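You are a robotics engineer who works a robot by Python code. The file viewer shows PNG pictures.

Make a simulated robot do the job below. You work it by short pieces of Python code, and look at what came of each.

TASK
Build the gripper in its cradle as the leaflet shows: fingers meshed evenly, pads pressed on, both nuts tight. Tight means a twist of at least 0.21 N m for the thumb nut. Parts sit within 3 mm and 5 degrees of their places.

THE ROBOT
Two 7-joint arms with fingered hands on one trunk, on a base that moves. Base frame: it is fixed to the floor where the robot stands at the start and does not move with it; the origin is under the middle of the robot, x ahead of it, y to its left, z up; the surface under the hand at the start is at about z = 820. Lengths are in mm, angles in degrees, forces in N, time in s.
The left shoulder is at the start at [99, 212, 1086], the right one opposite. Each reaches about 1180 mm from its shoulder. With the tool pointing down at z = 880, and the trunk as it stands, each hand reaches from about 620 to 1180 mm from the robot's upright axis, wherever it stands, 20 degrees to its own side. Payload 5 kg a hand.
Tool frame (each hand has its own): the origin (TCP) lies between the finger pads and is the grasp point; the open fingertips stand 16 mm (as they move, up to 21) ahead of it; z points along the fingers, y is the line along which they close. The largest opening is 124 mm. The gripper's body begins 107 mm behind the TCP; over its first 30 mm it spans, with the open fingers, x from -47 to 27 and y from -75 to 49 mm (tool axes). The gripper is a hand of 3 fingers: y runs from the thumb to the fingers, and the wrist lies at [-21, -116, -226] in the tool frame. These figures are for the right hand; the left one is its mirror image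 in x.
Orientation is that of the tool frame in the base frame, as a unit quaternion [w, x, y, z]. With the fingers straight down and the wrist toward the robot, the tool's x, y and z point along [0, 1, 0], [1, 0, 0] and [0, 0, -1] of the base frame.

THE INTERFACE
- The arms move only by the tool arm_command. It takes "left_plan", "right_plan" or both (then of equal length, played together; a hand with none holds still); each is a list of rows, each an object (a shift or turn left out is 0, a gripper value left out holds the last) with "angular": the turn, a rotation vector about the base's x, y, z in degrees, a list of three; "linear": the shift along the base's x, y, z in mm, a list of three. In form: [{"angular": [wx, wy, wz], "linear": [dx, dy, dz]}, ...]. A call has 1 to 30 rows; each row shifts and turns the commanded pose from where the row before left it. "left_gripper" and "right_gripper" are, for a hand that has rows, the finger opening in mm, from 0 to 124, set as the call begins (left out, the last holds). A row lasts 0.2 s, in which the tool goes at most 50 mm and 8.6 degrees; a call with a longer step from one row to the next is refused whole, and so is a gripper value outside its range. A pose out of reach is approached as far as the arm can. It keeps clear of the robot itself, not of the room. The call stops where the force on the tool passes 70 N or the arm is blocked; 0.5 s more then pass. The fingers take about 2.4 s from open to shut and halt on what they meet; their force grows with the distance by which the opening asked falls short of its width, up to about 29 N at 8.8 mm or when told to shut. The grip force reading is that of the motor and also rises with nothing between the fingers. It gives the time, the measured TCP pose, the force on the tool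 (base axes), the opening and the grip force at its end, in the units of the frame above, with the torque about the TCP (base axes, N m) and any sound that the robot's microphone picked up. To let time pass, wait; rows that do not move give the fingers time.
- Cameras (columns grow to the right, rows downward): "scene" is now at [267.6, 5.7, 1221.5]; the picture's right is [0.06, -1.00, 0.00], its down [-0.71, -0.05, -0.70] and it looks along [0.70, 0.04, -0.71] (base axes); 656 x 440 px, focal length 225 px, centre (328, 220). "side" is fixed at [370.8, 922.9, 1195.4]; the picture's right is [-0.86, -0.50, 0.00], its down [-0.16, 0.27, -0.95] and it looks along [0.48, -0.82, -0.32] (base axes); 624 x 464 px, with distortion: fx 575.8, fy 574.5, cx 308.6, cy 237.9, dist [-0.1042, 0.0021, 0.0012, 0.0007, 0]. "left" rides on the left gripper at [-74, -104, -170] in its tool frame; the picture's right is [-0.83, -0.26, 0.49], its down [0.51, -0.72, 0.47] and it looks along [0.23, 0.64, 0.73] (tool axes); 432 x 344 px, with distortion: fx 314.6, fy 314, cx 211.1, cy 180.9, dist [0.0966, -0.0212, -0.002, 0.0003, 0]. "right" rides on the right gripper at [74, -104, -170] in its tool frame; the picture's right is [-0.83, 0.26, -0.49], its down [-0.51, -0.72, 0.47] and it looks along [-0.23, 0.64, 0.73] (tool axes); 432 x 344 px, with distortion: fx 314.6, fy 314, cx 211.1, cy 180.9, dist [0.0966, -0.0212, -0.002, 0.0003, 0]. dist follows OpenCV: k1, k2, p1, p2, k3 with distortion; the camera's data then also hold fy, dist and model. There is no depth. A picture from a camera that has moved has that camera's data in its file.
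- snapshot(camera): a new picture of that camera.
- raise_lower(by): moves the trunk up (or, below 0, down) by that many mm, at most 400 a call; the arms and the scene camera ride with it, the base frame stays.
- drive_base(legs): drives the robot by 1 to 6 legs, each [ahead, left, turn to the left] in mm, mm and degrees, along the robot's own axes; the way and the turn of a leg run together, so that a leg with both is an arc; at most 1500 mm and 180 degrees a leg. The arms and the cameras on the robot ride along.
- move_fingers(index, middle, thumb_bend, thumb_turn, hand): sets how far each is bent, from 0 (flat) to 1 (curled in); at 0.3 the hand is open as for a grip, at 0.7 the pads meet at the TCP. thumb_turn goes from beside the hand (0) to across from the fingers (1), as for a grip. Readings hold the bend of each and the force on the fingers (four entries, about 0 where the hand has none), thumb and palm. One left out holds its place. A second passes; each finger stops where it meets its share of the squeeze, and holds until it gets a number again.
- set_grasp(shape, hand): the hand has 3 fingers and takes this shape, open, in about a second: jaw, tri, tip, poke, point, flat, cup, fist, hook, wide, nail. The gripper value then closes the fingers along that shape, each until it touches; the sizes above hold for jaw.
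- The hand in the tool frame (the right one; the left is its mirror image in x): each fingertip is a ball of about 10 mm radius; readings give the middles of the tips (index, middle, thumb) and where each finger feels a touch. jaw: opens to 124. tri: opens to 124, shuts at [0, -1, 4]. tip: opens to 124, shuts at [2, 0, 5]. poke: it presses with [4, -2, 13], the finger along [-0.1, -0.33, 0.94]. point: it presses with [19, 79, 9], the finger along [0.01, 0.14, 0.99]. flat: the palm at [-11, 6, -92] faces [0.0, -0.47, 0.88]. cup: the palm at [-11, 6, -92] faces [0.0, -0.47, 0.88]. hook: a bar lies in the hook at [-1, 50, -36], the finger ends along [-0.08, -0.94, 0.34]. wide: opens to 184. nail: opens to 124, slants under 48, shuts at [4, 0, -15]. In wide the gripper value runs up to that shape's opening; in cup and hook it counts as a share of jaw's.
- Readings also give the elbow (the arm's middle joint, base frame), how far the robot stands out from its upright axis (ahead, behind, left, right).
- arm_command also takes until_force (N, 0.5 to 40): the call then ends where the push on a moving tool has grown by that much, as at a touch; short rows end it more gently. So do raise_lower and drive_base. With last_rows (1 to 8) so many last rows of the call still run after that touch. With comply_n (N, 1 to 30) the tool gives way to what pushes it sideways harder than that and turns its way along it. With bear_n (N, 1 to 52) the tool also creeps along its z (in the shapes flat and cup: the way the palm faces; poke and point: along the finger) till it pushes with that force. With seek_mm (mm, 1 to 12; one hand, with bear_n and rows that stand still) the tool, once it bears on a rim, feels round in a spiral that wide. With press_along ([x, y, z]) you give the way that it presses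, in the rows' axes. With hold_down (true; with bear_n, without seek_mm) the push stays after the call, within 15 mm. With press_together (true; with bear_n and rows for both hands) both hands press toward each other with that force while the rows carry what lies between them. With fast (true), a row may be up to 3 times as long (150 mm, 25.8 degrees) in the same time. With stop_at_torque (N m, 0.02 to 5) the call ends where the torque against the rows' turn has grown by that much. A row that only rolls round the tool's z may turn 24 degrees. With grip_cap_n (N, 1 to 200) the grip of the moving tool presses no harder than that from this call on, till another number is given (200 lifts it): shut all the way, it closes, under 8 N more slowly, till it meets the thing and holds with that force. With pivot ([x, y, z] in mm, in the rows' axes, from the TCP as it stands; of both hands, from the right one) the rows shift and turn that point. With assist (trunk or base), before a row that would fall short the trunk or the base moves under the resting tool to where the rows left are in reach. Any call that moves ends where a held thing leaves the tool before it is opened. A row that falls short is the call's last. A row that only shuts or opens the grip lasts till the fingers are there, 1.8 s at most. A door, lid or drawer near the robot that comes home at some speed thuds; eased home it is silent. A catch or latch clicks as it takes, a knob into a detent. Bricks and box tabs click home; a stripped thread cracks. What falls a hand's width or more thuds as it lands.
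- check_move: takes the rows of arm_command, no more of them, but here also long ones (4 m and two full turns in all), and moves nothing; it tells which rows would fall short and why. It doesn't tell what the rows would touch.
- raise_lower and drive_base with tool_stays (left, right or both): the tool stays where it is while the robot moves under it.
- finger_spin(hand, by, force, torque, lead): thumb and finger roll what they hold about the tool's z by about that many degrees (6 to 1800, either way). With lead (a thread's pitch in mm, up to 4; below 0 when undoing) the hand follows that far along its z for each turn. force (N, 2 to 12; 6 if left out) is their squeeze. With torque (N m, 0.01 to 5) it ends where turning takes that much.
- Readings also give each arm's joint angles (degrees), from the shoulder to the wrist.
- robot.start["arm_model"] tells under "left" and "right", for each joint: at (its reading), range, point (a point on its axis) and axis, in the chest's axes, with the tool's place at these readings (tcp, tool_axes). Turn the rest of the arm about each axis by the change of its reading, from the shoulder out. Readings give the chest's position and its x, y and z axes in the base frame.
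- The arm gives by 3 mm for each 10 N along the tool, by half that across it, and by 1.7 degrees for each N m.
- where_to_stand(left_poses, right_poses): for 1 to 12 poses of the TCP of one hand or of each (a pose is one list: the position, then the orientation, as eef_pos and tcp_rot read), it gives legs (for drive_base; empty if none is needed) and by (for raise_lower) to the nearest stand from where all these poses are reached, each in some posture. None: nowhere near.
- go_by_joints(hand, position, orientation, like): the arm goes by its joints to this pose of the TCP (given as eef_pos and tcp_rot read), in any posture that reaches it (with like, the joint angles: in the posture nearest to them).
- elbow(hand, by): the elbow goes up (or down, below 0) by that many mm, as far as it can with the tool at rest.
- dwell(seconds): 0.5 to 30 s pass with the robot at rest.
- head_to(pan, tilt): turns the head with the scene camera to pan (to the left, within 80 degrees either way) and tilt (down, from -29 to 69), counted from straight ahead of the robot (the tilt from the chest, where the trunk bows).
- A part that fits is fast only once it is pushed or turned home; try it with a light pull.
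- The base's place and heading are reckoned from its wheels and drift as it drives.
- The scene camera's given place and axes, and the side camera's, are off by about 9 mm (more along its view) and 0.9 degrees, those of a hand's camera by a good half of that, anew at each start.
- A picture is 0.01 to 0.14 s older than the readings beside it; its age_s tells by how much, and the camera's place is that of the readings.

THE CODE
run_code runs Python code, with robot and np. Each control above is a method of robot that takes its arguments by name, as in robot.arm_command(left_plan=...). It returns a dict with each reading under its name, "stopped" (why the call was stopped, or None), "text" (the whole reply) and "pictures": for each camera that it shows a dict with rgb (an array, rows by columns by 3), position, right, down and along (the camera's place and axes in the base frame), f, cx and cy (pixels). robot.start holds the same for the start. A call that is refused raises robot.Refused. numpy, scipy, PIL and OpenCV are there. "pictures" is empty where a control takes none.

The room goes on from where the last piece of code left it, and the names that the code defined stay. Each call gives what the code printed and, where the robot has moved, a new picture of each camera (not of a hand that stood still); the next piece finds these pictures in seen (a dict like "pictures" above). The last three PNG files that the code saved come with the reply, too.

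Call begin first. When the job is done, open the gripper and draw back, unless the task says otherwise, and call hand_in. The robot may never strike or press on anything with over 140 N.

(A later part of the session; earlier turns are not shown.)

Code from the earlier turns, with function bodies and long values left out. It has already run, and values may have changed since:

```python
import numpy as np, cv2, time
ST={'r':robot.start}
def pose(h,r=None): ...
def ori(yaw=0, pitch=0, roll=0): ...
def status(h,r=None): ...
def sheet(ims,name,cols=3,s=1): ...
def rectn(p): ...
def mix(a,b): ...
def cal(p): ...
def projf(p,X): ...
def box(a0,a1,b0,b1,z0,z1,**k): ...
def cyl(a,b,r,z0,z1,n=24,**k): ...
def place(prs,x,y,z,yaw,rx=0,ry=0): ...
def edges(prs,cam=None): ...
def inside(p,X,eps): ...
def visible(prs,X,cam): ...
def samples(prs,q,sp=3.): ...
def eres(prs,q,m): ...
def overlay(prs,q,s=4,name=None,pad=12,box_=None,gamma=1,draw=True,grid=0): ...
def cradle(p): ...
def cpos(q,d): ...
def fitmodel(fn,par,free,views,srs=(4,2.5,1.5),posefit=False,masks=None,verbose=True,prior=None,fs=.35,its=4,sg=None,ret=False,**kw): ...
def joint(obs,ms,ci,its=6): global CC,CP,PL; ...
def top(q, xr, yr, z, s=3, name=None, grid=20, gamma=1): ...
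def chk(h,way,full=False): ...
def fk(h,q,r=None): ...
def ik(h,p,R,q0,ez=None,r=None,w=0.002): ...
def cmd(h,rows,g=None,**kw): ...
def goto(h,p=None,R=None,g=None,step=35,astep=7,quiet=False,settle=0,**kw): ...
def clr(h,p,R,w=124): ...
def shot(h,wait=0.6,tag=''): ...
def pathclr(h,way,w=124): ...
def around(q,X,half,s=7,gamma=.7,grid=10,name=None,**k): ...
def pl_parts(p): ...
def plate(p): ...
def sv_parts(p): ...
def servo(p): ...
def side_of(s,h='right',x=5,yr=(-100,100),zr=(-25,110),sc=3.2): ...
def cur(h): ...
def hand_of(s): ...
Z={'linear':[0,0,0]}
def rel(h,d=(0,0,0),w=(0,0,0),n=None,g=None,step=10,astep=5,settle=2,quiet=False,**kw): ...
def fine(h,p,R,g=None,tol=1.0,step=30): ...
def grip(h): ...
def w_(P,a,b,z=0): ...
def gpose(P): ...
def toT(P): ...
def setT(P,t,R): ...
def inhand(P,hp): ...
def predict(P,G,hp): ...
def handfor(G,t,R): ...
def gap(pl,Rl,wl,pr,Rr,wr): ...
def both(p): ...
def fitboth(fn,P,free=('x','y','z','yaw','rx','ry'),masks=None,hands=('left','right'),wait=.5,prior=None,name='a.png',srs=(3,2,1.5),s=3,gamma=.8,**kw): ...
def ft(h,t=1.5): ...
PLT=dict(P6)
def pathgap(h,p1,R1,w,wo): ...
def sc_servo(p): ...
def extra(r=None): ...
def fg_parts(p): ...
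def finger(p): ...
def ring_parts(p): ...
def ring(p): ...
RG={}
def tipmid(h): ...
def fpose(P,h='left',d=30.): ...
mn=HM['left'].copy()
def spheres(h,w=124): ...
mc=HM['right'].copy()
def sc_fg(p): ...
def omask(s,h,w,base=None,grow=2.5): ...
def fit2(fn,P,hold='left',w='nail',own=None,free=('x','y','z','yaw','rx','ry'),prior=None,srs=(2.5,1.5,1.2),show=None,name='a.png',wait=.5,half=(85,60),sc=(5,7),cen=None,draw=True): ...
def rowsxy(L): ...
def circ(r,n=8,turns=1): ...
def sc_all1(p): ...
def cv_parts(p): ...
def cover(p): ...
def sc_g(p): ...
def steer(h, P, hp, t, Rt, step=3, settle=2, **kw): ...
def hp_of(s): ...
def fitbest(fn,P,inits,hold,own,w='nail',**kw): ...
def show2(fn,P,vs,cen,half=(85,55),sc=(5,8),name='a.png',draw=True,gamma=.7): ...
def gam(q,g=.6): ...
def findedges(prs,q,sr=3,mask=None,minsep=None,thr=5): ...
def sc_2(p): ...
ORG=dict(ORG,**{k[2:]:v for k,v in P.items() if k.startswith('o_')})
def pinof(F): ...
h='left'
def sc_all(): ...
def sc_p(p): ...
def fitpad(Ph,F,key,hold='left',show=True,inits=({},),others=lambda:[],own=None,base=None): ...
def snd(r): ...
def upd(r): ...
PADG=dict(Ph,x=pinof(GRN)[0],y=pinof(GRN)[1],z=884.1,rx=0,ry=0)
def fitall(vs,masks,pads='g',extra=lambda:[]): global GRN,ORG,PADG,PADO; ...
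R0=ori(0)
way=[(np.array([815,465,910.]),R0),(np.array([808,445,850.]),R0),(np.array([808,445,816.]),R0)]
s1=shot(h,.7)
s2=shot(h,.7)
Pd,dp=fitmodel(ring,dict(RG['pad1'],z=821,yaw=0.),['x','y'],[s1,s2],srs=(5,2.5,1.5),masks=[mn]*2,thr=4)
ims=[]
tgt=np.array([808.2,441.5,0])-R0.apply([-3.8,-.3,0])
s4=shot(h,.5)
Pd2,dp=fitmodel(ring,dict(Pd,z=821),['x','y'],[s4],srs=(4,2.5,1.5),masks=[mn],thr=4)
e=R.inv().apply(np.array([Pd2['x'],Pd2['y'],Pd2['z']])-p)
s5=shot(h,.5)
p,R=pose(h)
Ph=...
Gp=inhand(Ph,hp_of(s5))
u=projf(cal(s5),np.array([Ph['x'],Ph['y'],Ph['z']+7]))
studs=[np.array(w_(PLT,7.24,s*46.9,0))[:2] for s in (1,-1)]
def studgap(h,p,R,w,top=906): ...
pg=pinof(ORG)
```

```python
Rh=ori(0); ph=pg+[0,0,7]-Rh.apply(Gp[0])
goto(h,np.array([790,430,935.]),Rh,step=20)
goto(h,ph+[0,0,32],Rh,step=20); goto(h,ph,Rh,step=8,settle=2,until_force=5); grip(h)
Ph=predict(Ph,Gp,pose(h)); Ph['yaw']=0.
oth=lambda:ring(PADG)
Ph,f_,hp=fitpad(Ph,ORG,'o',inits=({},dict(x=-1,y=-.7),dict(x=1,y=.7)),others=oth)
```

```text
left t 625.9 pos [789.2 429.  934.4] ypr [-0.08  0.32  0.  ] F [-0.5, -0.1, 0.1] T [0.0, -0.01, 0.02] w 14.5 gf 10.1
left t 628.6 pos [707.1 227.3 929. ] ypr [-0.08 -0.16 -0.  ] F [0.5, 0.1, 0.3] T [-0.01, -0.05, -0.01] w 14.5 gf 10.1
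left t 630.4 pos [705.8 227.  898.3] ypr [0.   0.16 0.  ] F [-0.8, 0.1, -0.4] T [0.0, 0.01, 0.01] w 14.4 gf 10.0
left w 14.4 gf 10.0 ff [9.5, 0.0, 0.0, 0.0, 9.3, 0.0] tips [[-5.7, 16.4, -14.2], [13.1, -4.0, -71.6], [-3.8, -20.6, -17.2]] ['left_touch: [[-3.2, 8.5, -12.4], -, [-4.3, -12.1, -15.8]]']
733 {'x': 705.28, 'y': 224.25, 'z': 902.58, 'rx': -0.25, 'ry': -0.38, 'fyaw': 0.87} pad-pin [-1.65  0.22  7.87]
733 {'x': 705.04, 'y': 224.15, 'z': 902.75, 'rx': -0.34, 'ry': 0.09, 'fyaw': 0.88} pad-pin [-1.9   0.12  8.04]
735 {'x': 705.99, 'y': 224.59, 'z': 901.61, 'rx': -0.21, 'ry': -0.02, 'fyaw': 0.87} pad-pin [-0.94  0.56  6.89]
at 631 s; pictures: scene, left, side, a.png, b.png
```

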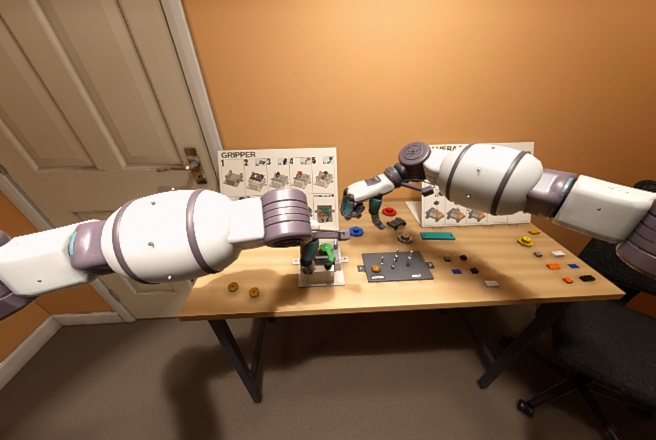

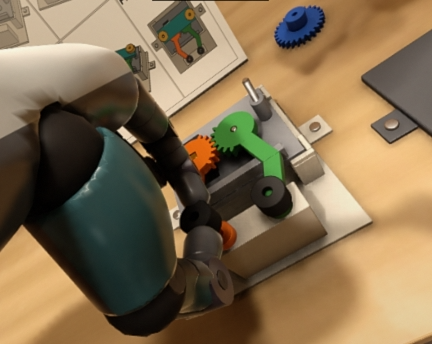

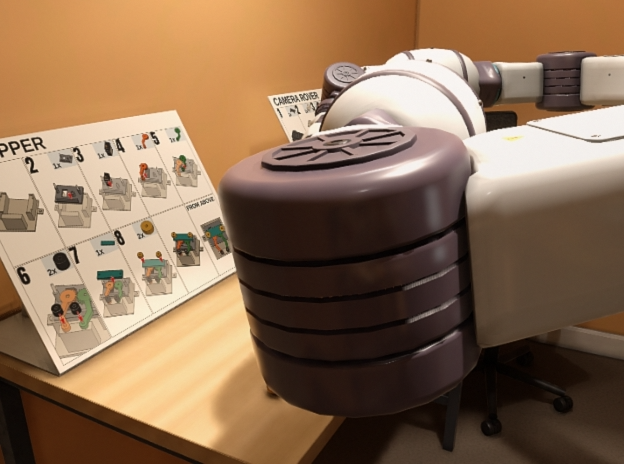

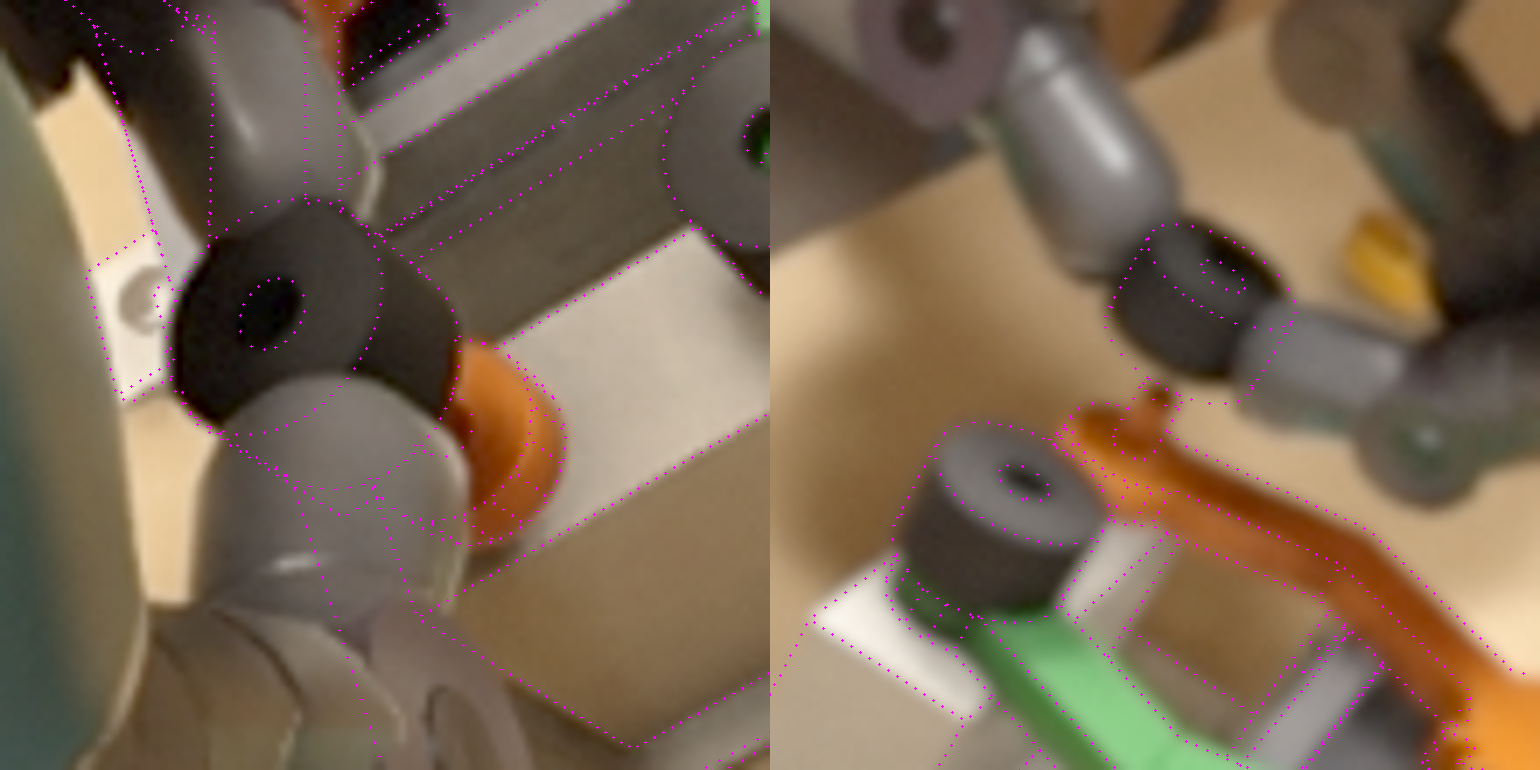

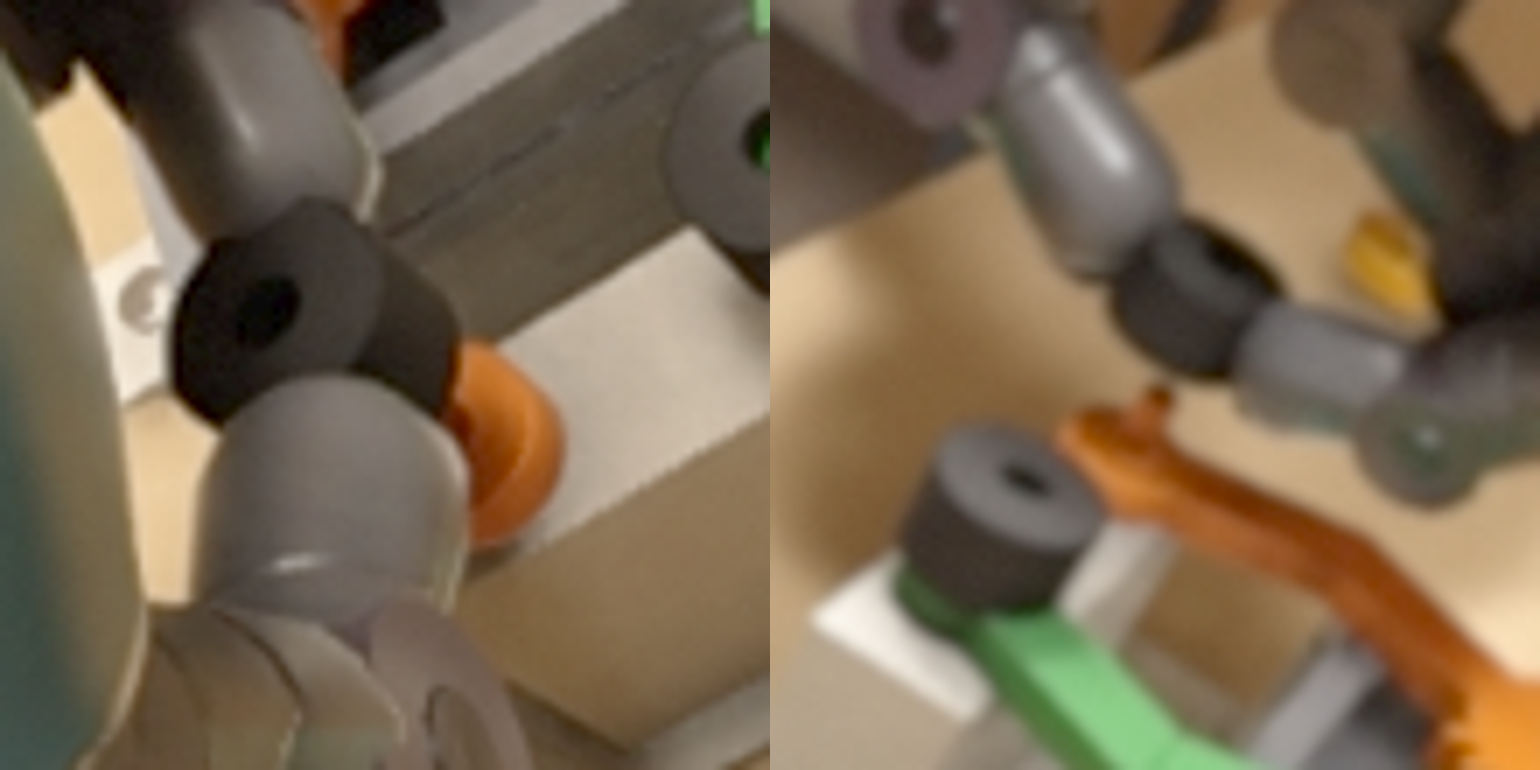

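```python
_om0=omask
def omask(s,h,w,base=None,grow=None):
    return _om0(s,h,w,base,grow=(-2.5 if w=='nail' else 2.5) if grow is None else grow)
Ph=dict(Ph,x=705.0,y=224.1,z=902.9); G_=inhand(Ph,hp)
rel(h,(1.8,-.1,-5.5),step=2,settle=3,until_force=4)
Ph=predict(Ph,G_,pose(h)); Ph['yaw']=0.
Ph,f_,hp=fitpad(Ph,ORG,'o',inits=({},dict(x=-.7,y=-.5,z=1),dict(x=.7,y=.5,z=-1)),others=oth)
```

```text
left t 632.2 pos [708.5 227.2 893.8] ypr [0.   0.16 0.  ] F [1.1, 0.2, -0.3] T [0.04, 0.0, 0.03] w 14.4 gf 10.5
715 {'x': 706.68, 'y': 223.94, 'z': 897.7, 'rx': 0.06, 'ry': -0.27, 'fyaw': 0.73} pad-pin [-0.16 -0.23  2.99]
712 {'x': 706.44, 'y': 223.82, 'z': 898.0, 'rx': 0.06, 'ry': -0.42, 'fyaw': 0.74} pad-pin [-0.4  -0.34  3.28]
711 {'x': 706.8, 'y': 223.99, 'z': 897.6, 'rx': 0.09, 'ry': -0.42, 'fyaw': 0.73} pad-pin [-0.05 -0.18  2.89]
at 633 s; pictures: scene, left, side, a.png, b.png
```

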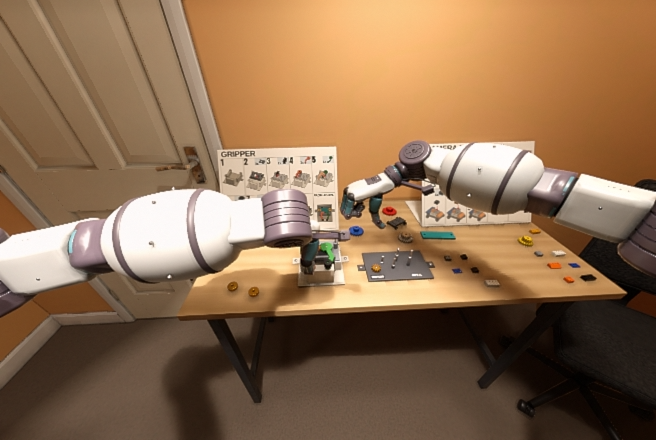

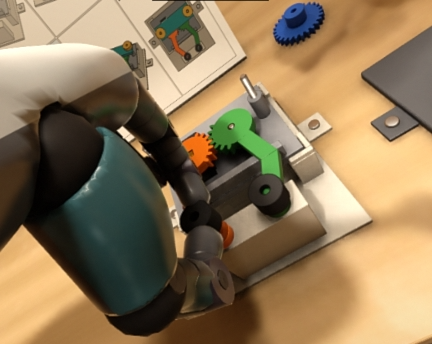

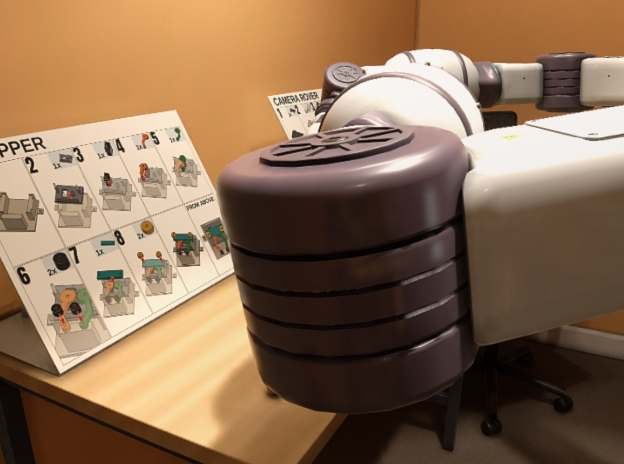

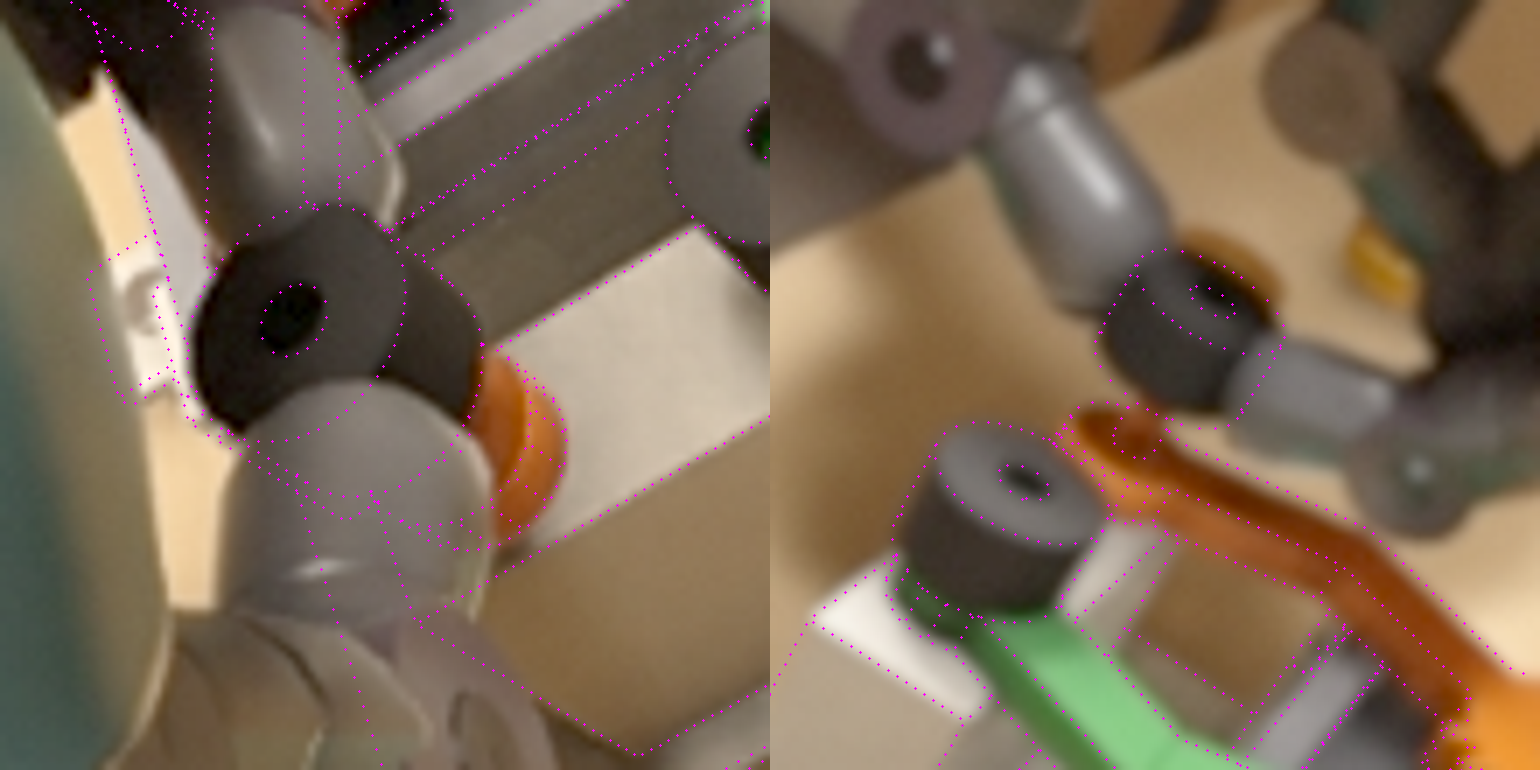

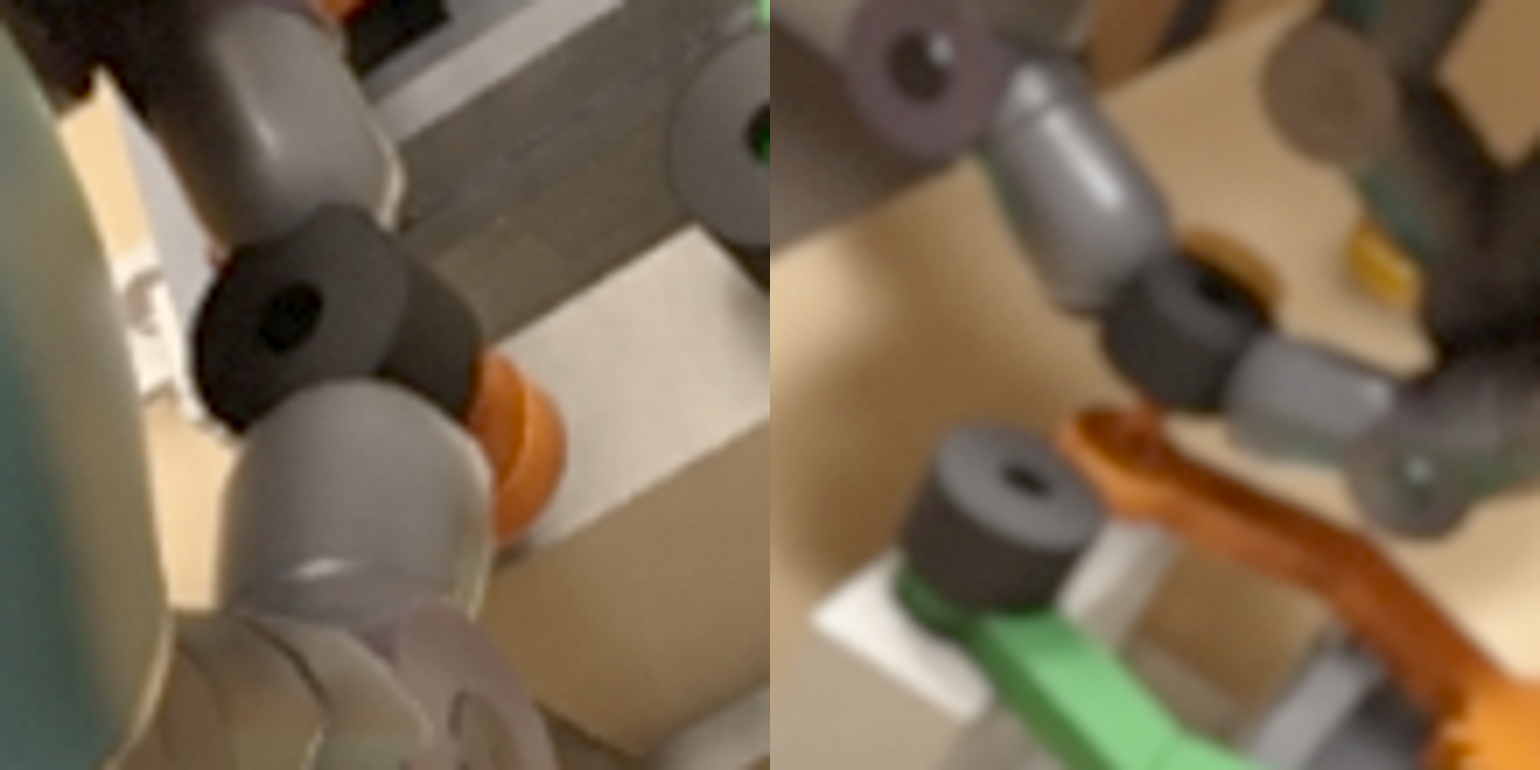

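```python
ORG=f_; G_=inhand(Ph,hp)
rel(h,(.1,.2,-1.5),step=1,settle=2)
p0=pose(h)[0]
r=cmd(h,[Z]*12,bear_n=3); status(h); print(pose(h)[0]-p0,r.get('left_mean force')); grip(h)
Ph=predict(Ph,G_,pose(h)); Ph['yaw']=0.; print(Ph['z'])
Ph,f_,hp=fitpad(Ph,ORG,'o',inits=({},dict(z=1.5)),others=oth)
```

```text
left t 633.6 pos [708.5 226.8 891.9] ypr [0.   0.16 0.  ] F [0.5, -0.5, 0.6] T [-0.03, 0.01, 0.0] w 14.4 gf 10.2
   >> 636.2 heard: snap
left t 636.2 pos [708.4 227.  878.7] ypr [0.   0.16 0.  ] F [1.5, 0.9, 2.5] T [0.01, -0.05, 0.0] w 14.6 gf 10.2
[ -0.1   0.2 -13.2] [0.02, 0.03, 0.13]
left w 14.6 gf 10.2 ff [10.7, 0.1, 0.0, 0.0, 9.9, 0.1] tips [[-4.9, 15.8, -14.9], [13.1, -4.0, -71.6], [-3.8, -20.6, -17.2]] ['left_touch: [[-3.2, 8.9, -10.9], -, [-5.5, -12.0, -16.5]]', 'heard: snap']
883.3084095230269
725 {'x': 707.25, 'y': 223.98, 'z': 884.0, 'rx': 0.24, 'ry': 0.03, 'fyaw': 0.95} pad-pin [  0.47   0.22 -10.71]
725 {'x': 707.2, 'y': 223.95, 'z': 884.06, 'rx': 0.28, 'ry': -0.28, 'fyaw': 0.95} pad-pin [  0.42   0.19 -10.65]
at 637 s; pictures: scene, left, side, a.png, b.png
```

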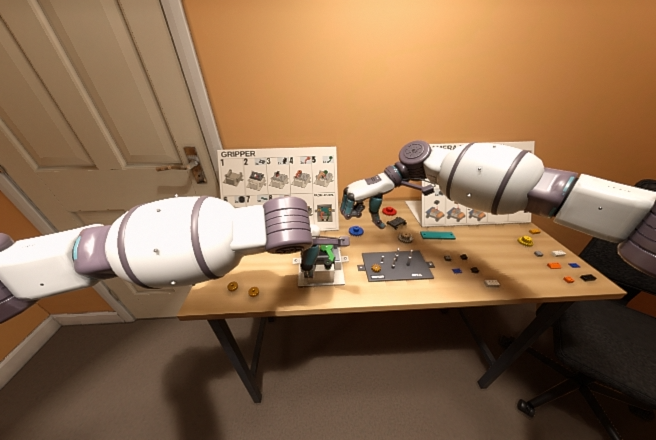

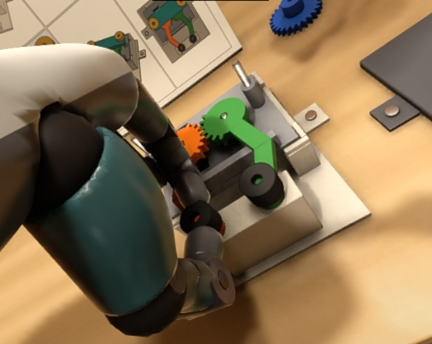

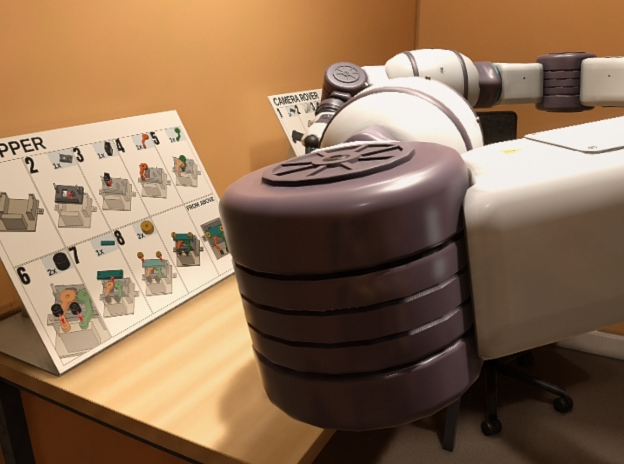

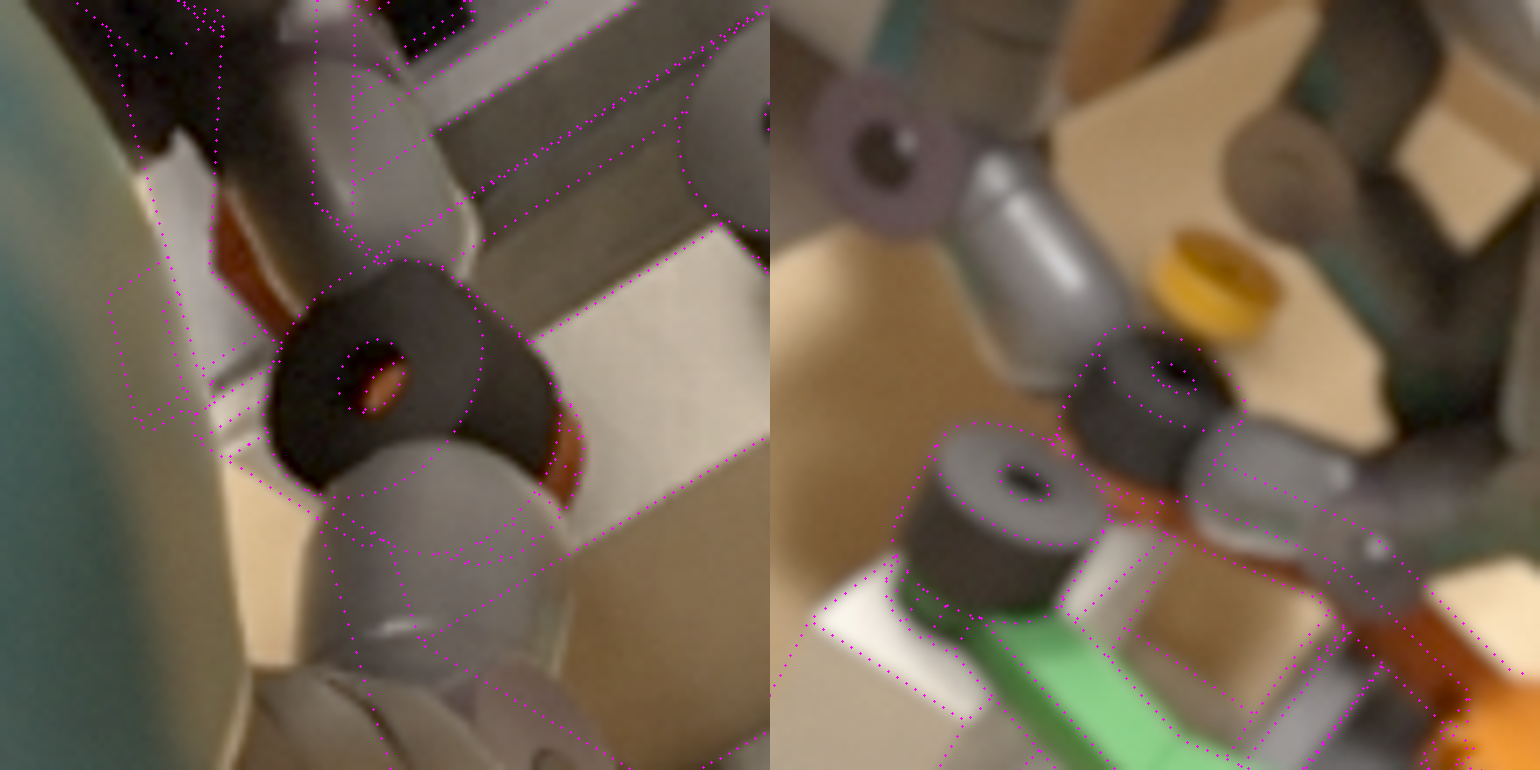

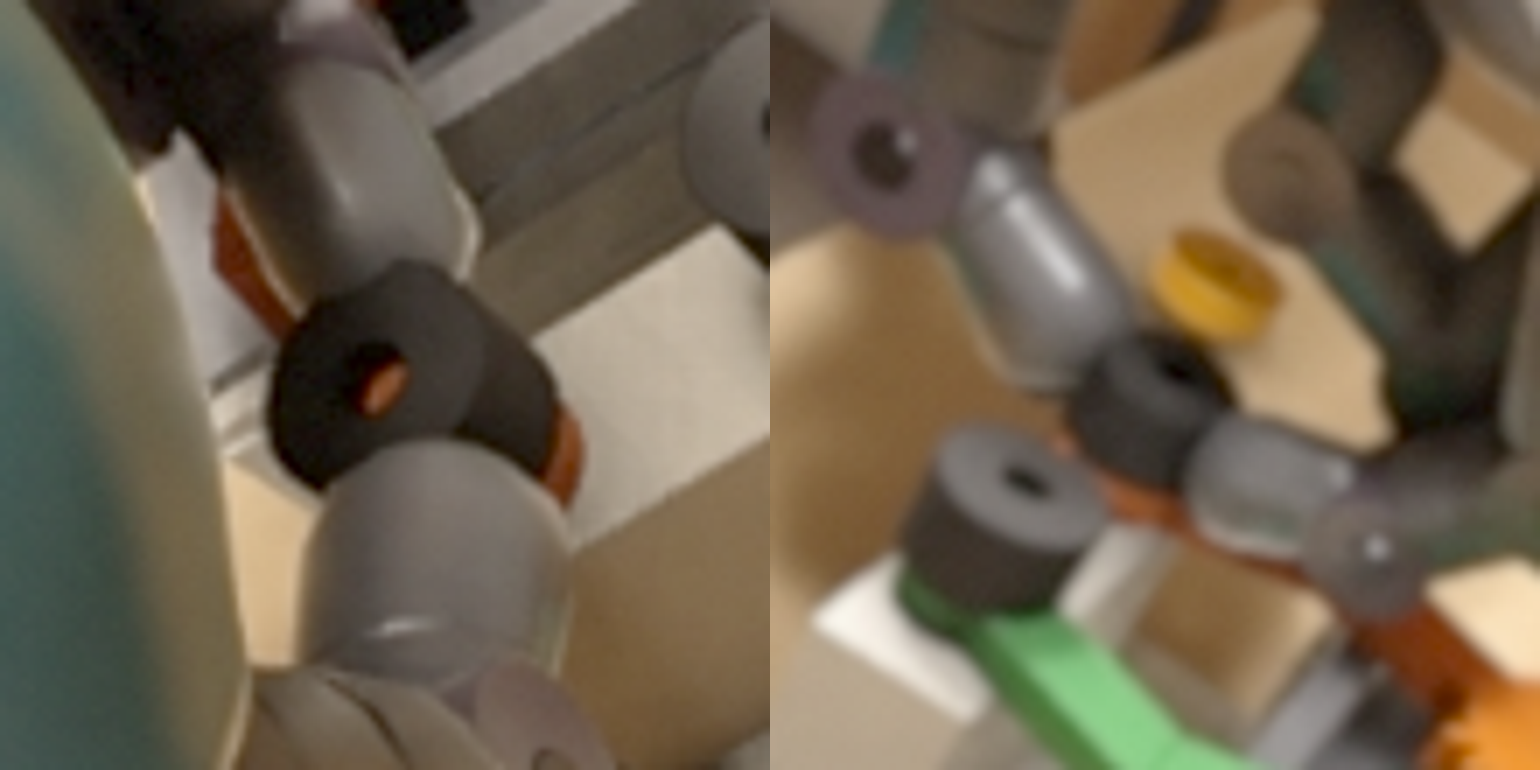

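```python
ORG=f_
r=cmd(h,[Z]*8,bear_n=7); status(h); print(r.get('left_mean force'))
for k in range(3):
    Fz=ST['r']['left_mean force'][2]
    if Fz<1.2: break
    rel(h,(0,0,min(3.5,.55*Fz)),step=1.2,settle=3); print(ST['r'].get('left_mean force'))
Ph,f_,hp=fitpad(Ph,ORG,'o',inits=({},),others=oth,show=False)
dy=221.6-pinof(f_)[1]; print(dy)
rel(h,(0,max(dy,-2.4),0),step=.6,settle=3,until_force=3.5); print(ST['r'].get('left_mean force'))
Ph['y']+=dy
Ph,f_,hp=fitpad(Ph,dict(f_,yaw=2.3),'o',inits=({},dict(y=1)),others=oth)
```

```text
left t 638.5 pos [708.8 226.7 879. ] ypr [ 0.    0.32 -0.16] F [1.1, 0.7, 6.7] T [0.03, -0.07, 0.01] w 15.7 gf 10.3
[0.58, 0.32, 5.77]
left t 639.8 pos [708.7 226.7 879.5] ypr [0.   0.32 0.  ] F [0.3, 0.3, 2.4] T [-0.03, -0.05, -0.07] w 15.1 gf 10.0
[-0.17, 0.29, 2.55]
left t 640.9 pos [707.5 226.5 878.7] ypr [-0.    0.24  0.08] F [-0.6, 0.2, 1.1] T [0.01, -0.03, -0.01] w 15.0 gf 9.5
[-0.17, 0.05, 0.25]
720 {'x': 706.76, 'y': 223.83, 'z': 884.0, 'rx': 0.23, 'ry': -0.3, 'fyaw': 0.98} pad-pin [  0.08   0.15 -10.72]
-2.0769064436058216
left t 643.0 pos [708.7 226.  879. ] ypr [-0.    0.24  0.08] F [1.9, 0.4, -0.8] T [-0.02, -0.03, 0.04] w 14.5 gf 9.7
[1.42, 0.26, 0.03]
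715 {'x': 706.24, 'y': 222.52, 'z': 884.01, 'rx': 0.2, 'ry': -0.5, 'fyaw': 2.04} pad-pin [ -0.35   0.34 -10.7 ]
718 {'x': 706.29, 'y': 222.58, 'z': 883.92, 'rx': 0.29, 'ry': -0.36, 'fyaw': 2.04} pad-pin [ -0.3    0.4  -10.79]
at 644 s; pictures: scene, side, a.png, b.png
```

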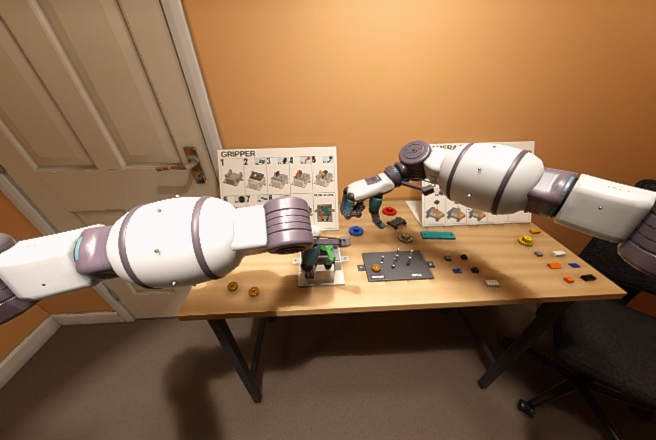

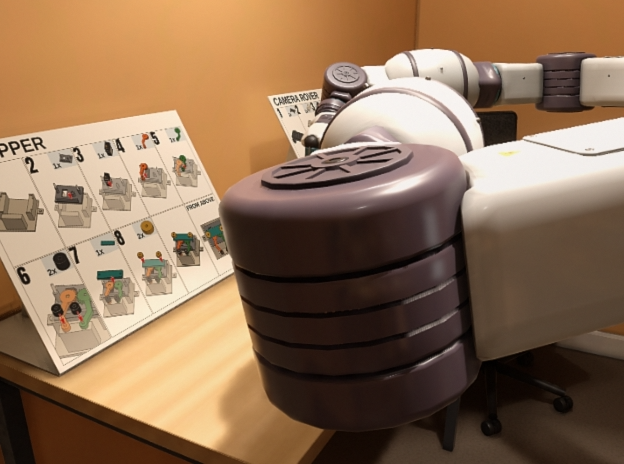

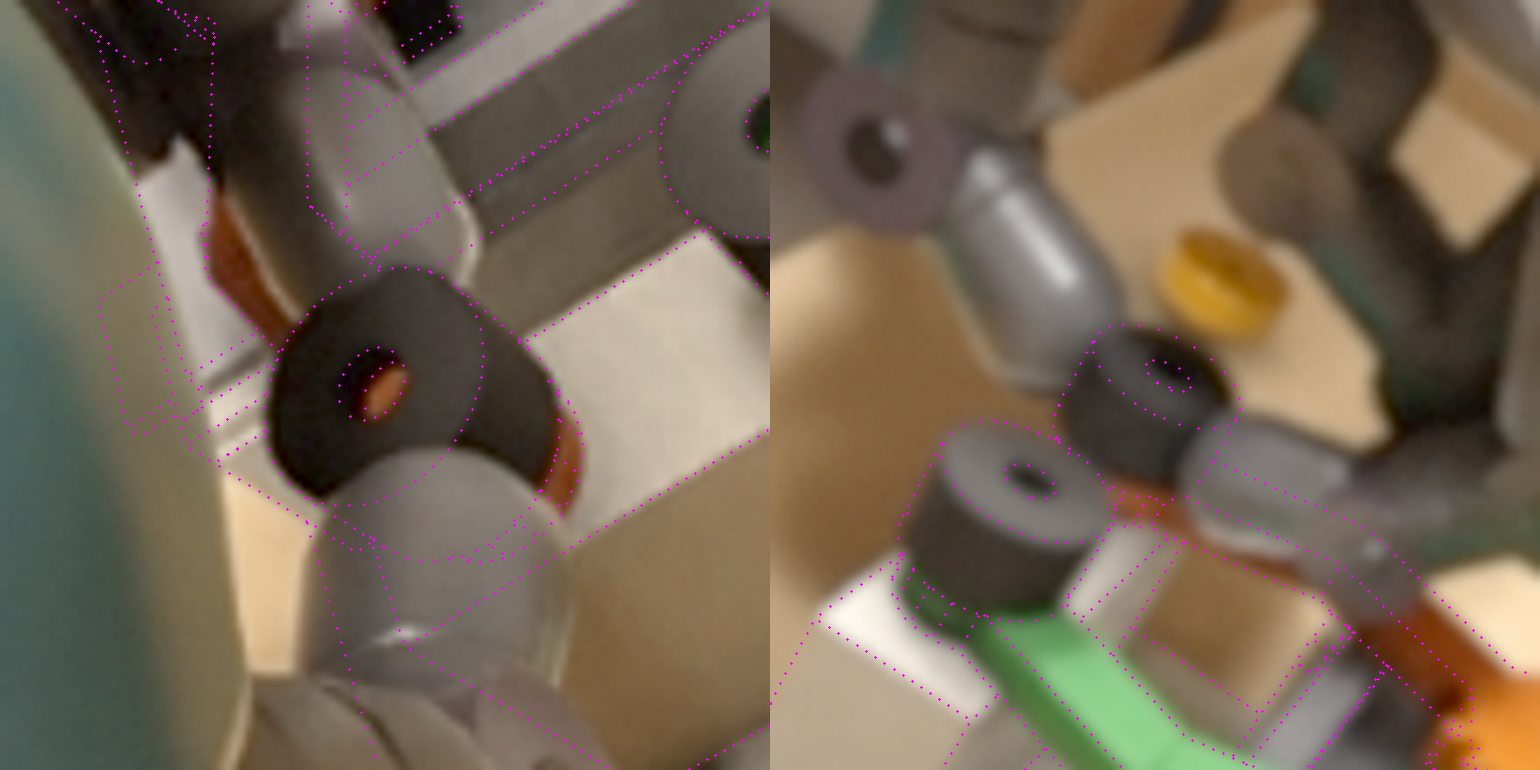

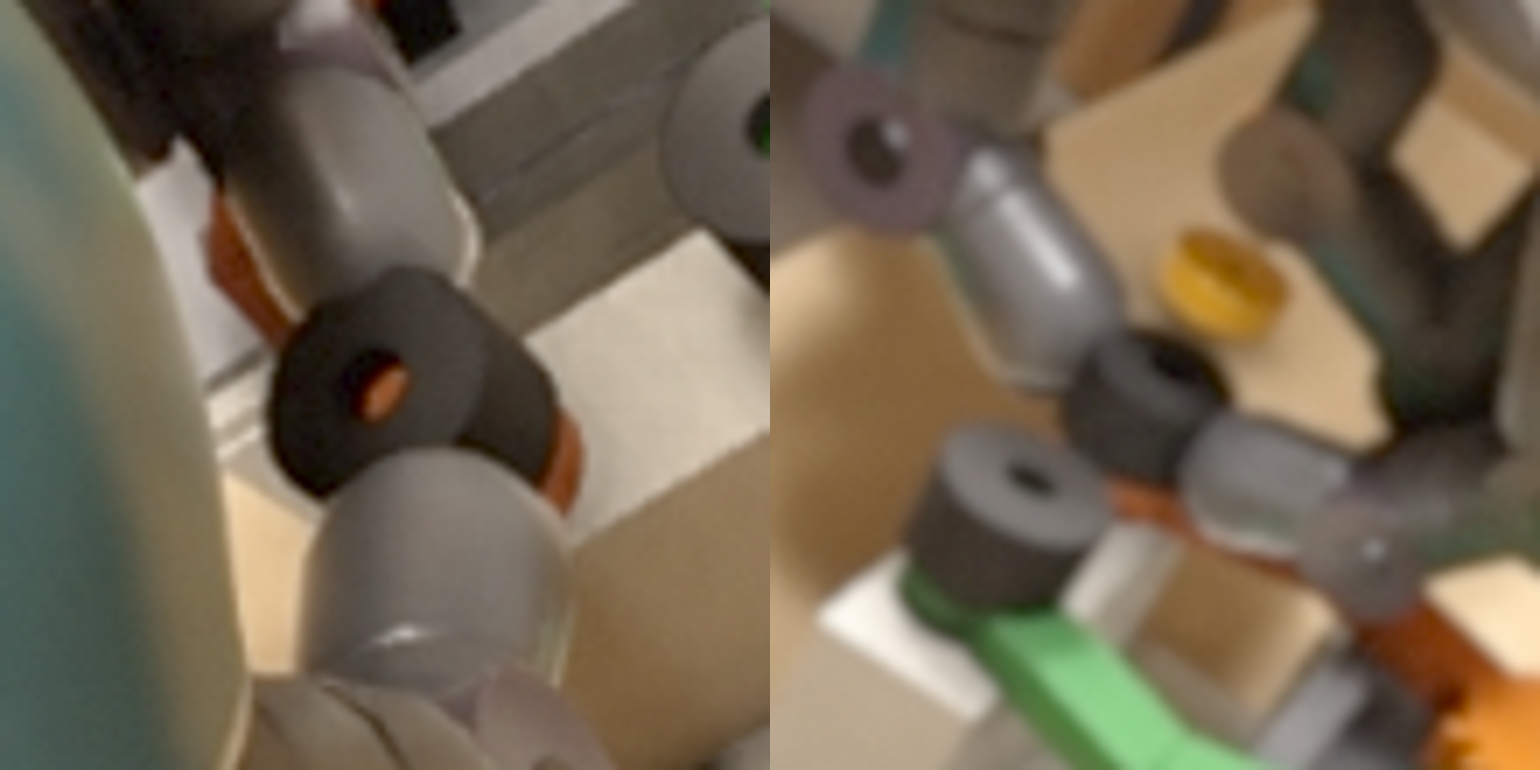

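```python
rel(h,(.9,-.9,0),step=.5,settle=3,until_force=3.5); print(ST['r'].get('left_mean force'))
cmd(h,[Z]*5,g=33); status(h); grip(h)
rel(h,(0,0,18),step=5); rel(h,(0,0,25),step=12,settle=0)
goto(h,np.array([705,285,935.]),ori(0),step=25,settle=1)
ORG=dict(f_,yaw=2.4); PADO=dict(Ph,x=pinof(ORG)[0],y=pinof(ORG)[1],z=884.3,rx=0,ry=0)
a=shot('left',.6); b=shot('right',0)
fn,P=fitall([a,b],[omask(a,'right','curl',mn),omask(b,'left','nail',mc)],pads='go')
show2(fn,P,(a,b),(735,203,885),half=(75,70),sc=(6,6),name='a.png',gamma=.65); show2(fn,P,(a,b),(735,203,885),half=(75,70),sc=(6,6),name='b.png',draw=False,gamma=.65)
```

```text
left t 644.9 pos [710.1 225.7 879. ] ypr [0.   0.32 0.  ] F [-0.8, -0.3, 1.1] T [0.02, -0.05, 0.02] w 14.4 gf 9.8
[-0.35, 0.36, -0.07]
left t 646.9 pos [710.2 225.8 878.8] ypr [-0.    0.24  0.08] F [0.6, 0.9, 0.0] T [-0.02, 0.0, 0.01] w 32.8 gf 0.1
left w 32.8 gf 0.1 ff [0.1, 0.1, 0.1, 0.0, 0.0, 0.0] tips [[-3.9, 26.9, -13.4], [13.1, -4.1, -56.9], [-3.0, -28.3, -16.3]] []
left t 648.2 pos [709.4 224.5 897.9] ypr [-0.    0.24  0.08] F [0.0, -0.7, -0.1] T [-0.01, 0.01, -0.01] w 32.8 gf 0.1
left t 649.2 pos [710.1 224.3 921.9] ypr [0.   0.32 0.  ] F [-0.4, -0.1, -0.3] T [0.04, -0.01, 0.02] w 32.8 gf 0.0
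left t 650.5 pos [704.1 283.4 934.9] ypr [-0.08 -0.32 -0.  ] F [-0.2, 0.1, -0.7] T [0.01, 0.02, -0.01] w 32.8 gf 0.1
ox=784.81(0.20) oy=224.52(0.17) oz=877.42(0.21) oyaw=2.98(0.26) gx=786.47(0.17) gy=184.86(0.15) gz=877.18(0.17) gyaw=2.36(0.22) ax=708.47(0.16) ay=181.50(0.13) az=884.86(0.25) bx=706.98(0.22) by=220.65(0.14) bz=884.97(0.37)
 n [741, 582] med [0.23 0.37]
pins [708.5  181.42 894.56] [706.91 220.55 894.98]
at 651 s; pictures: scene, left, side, a.png, b.png
```

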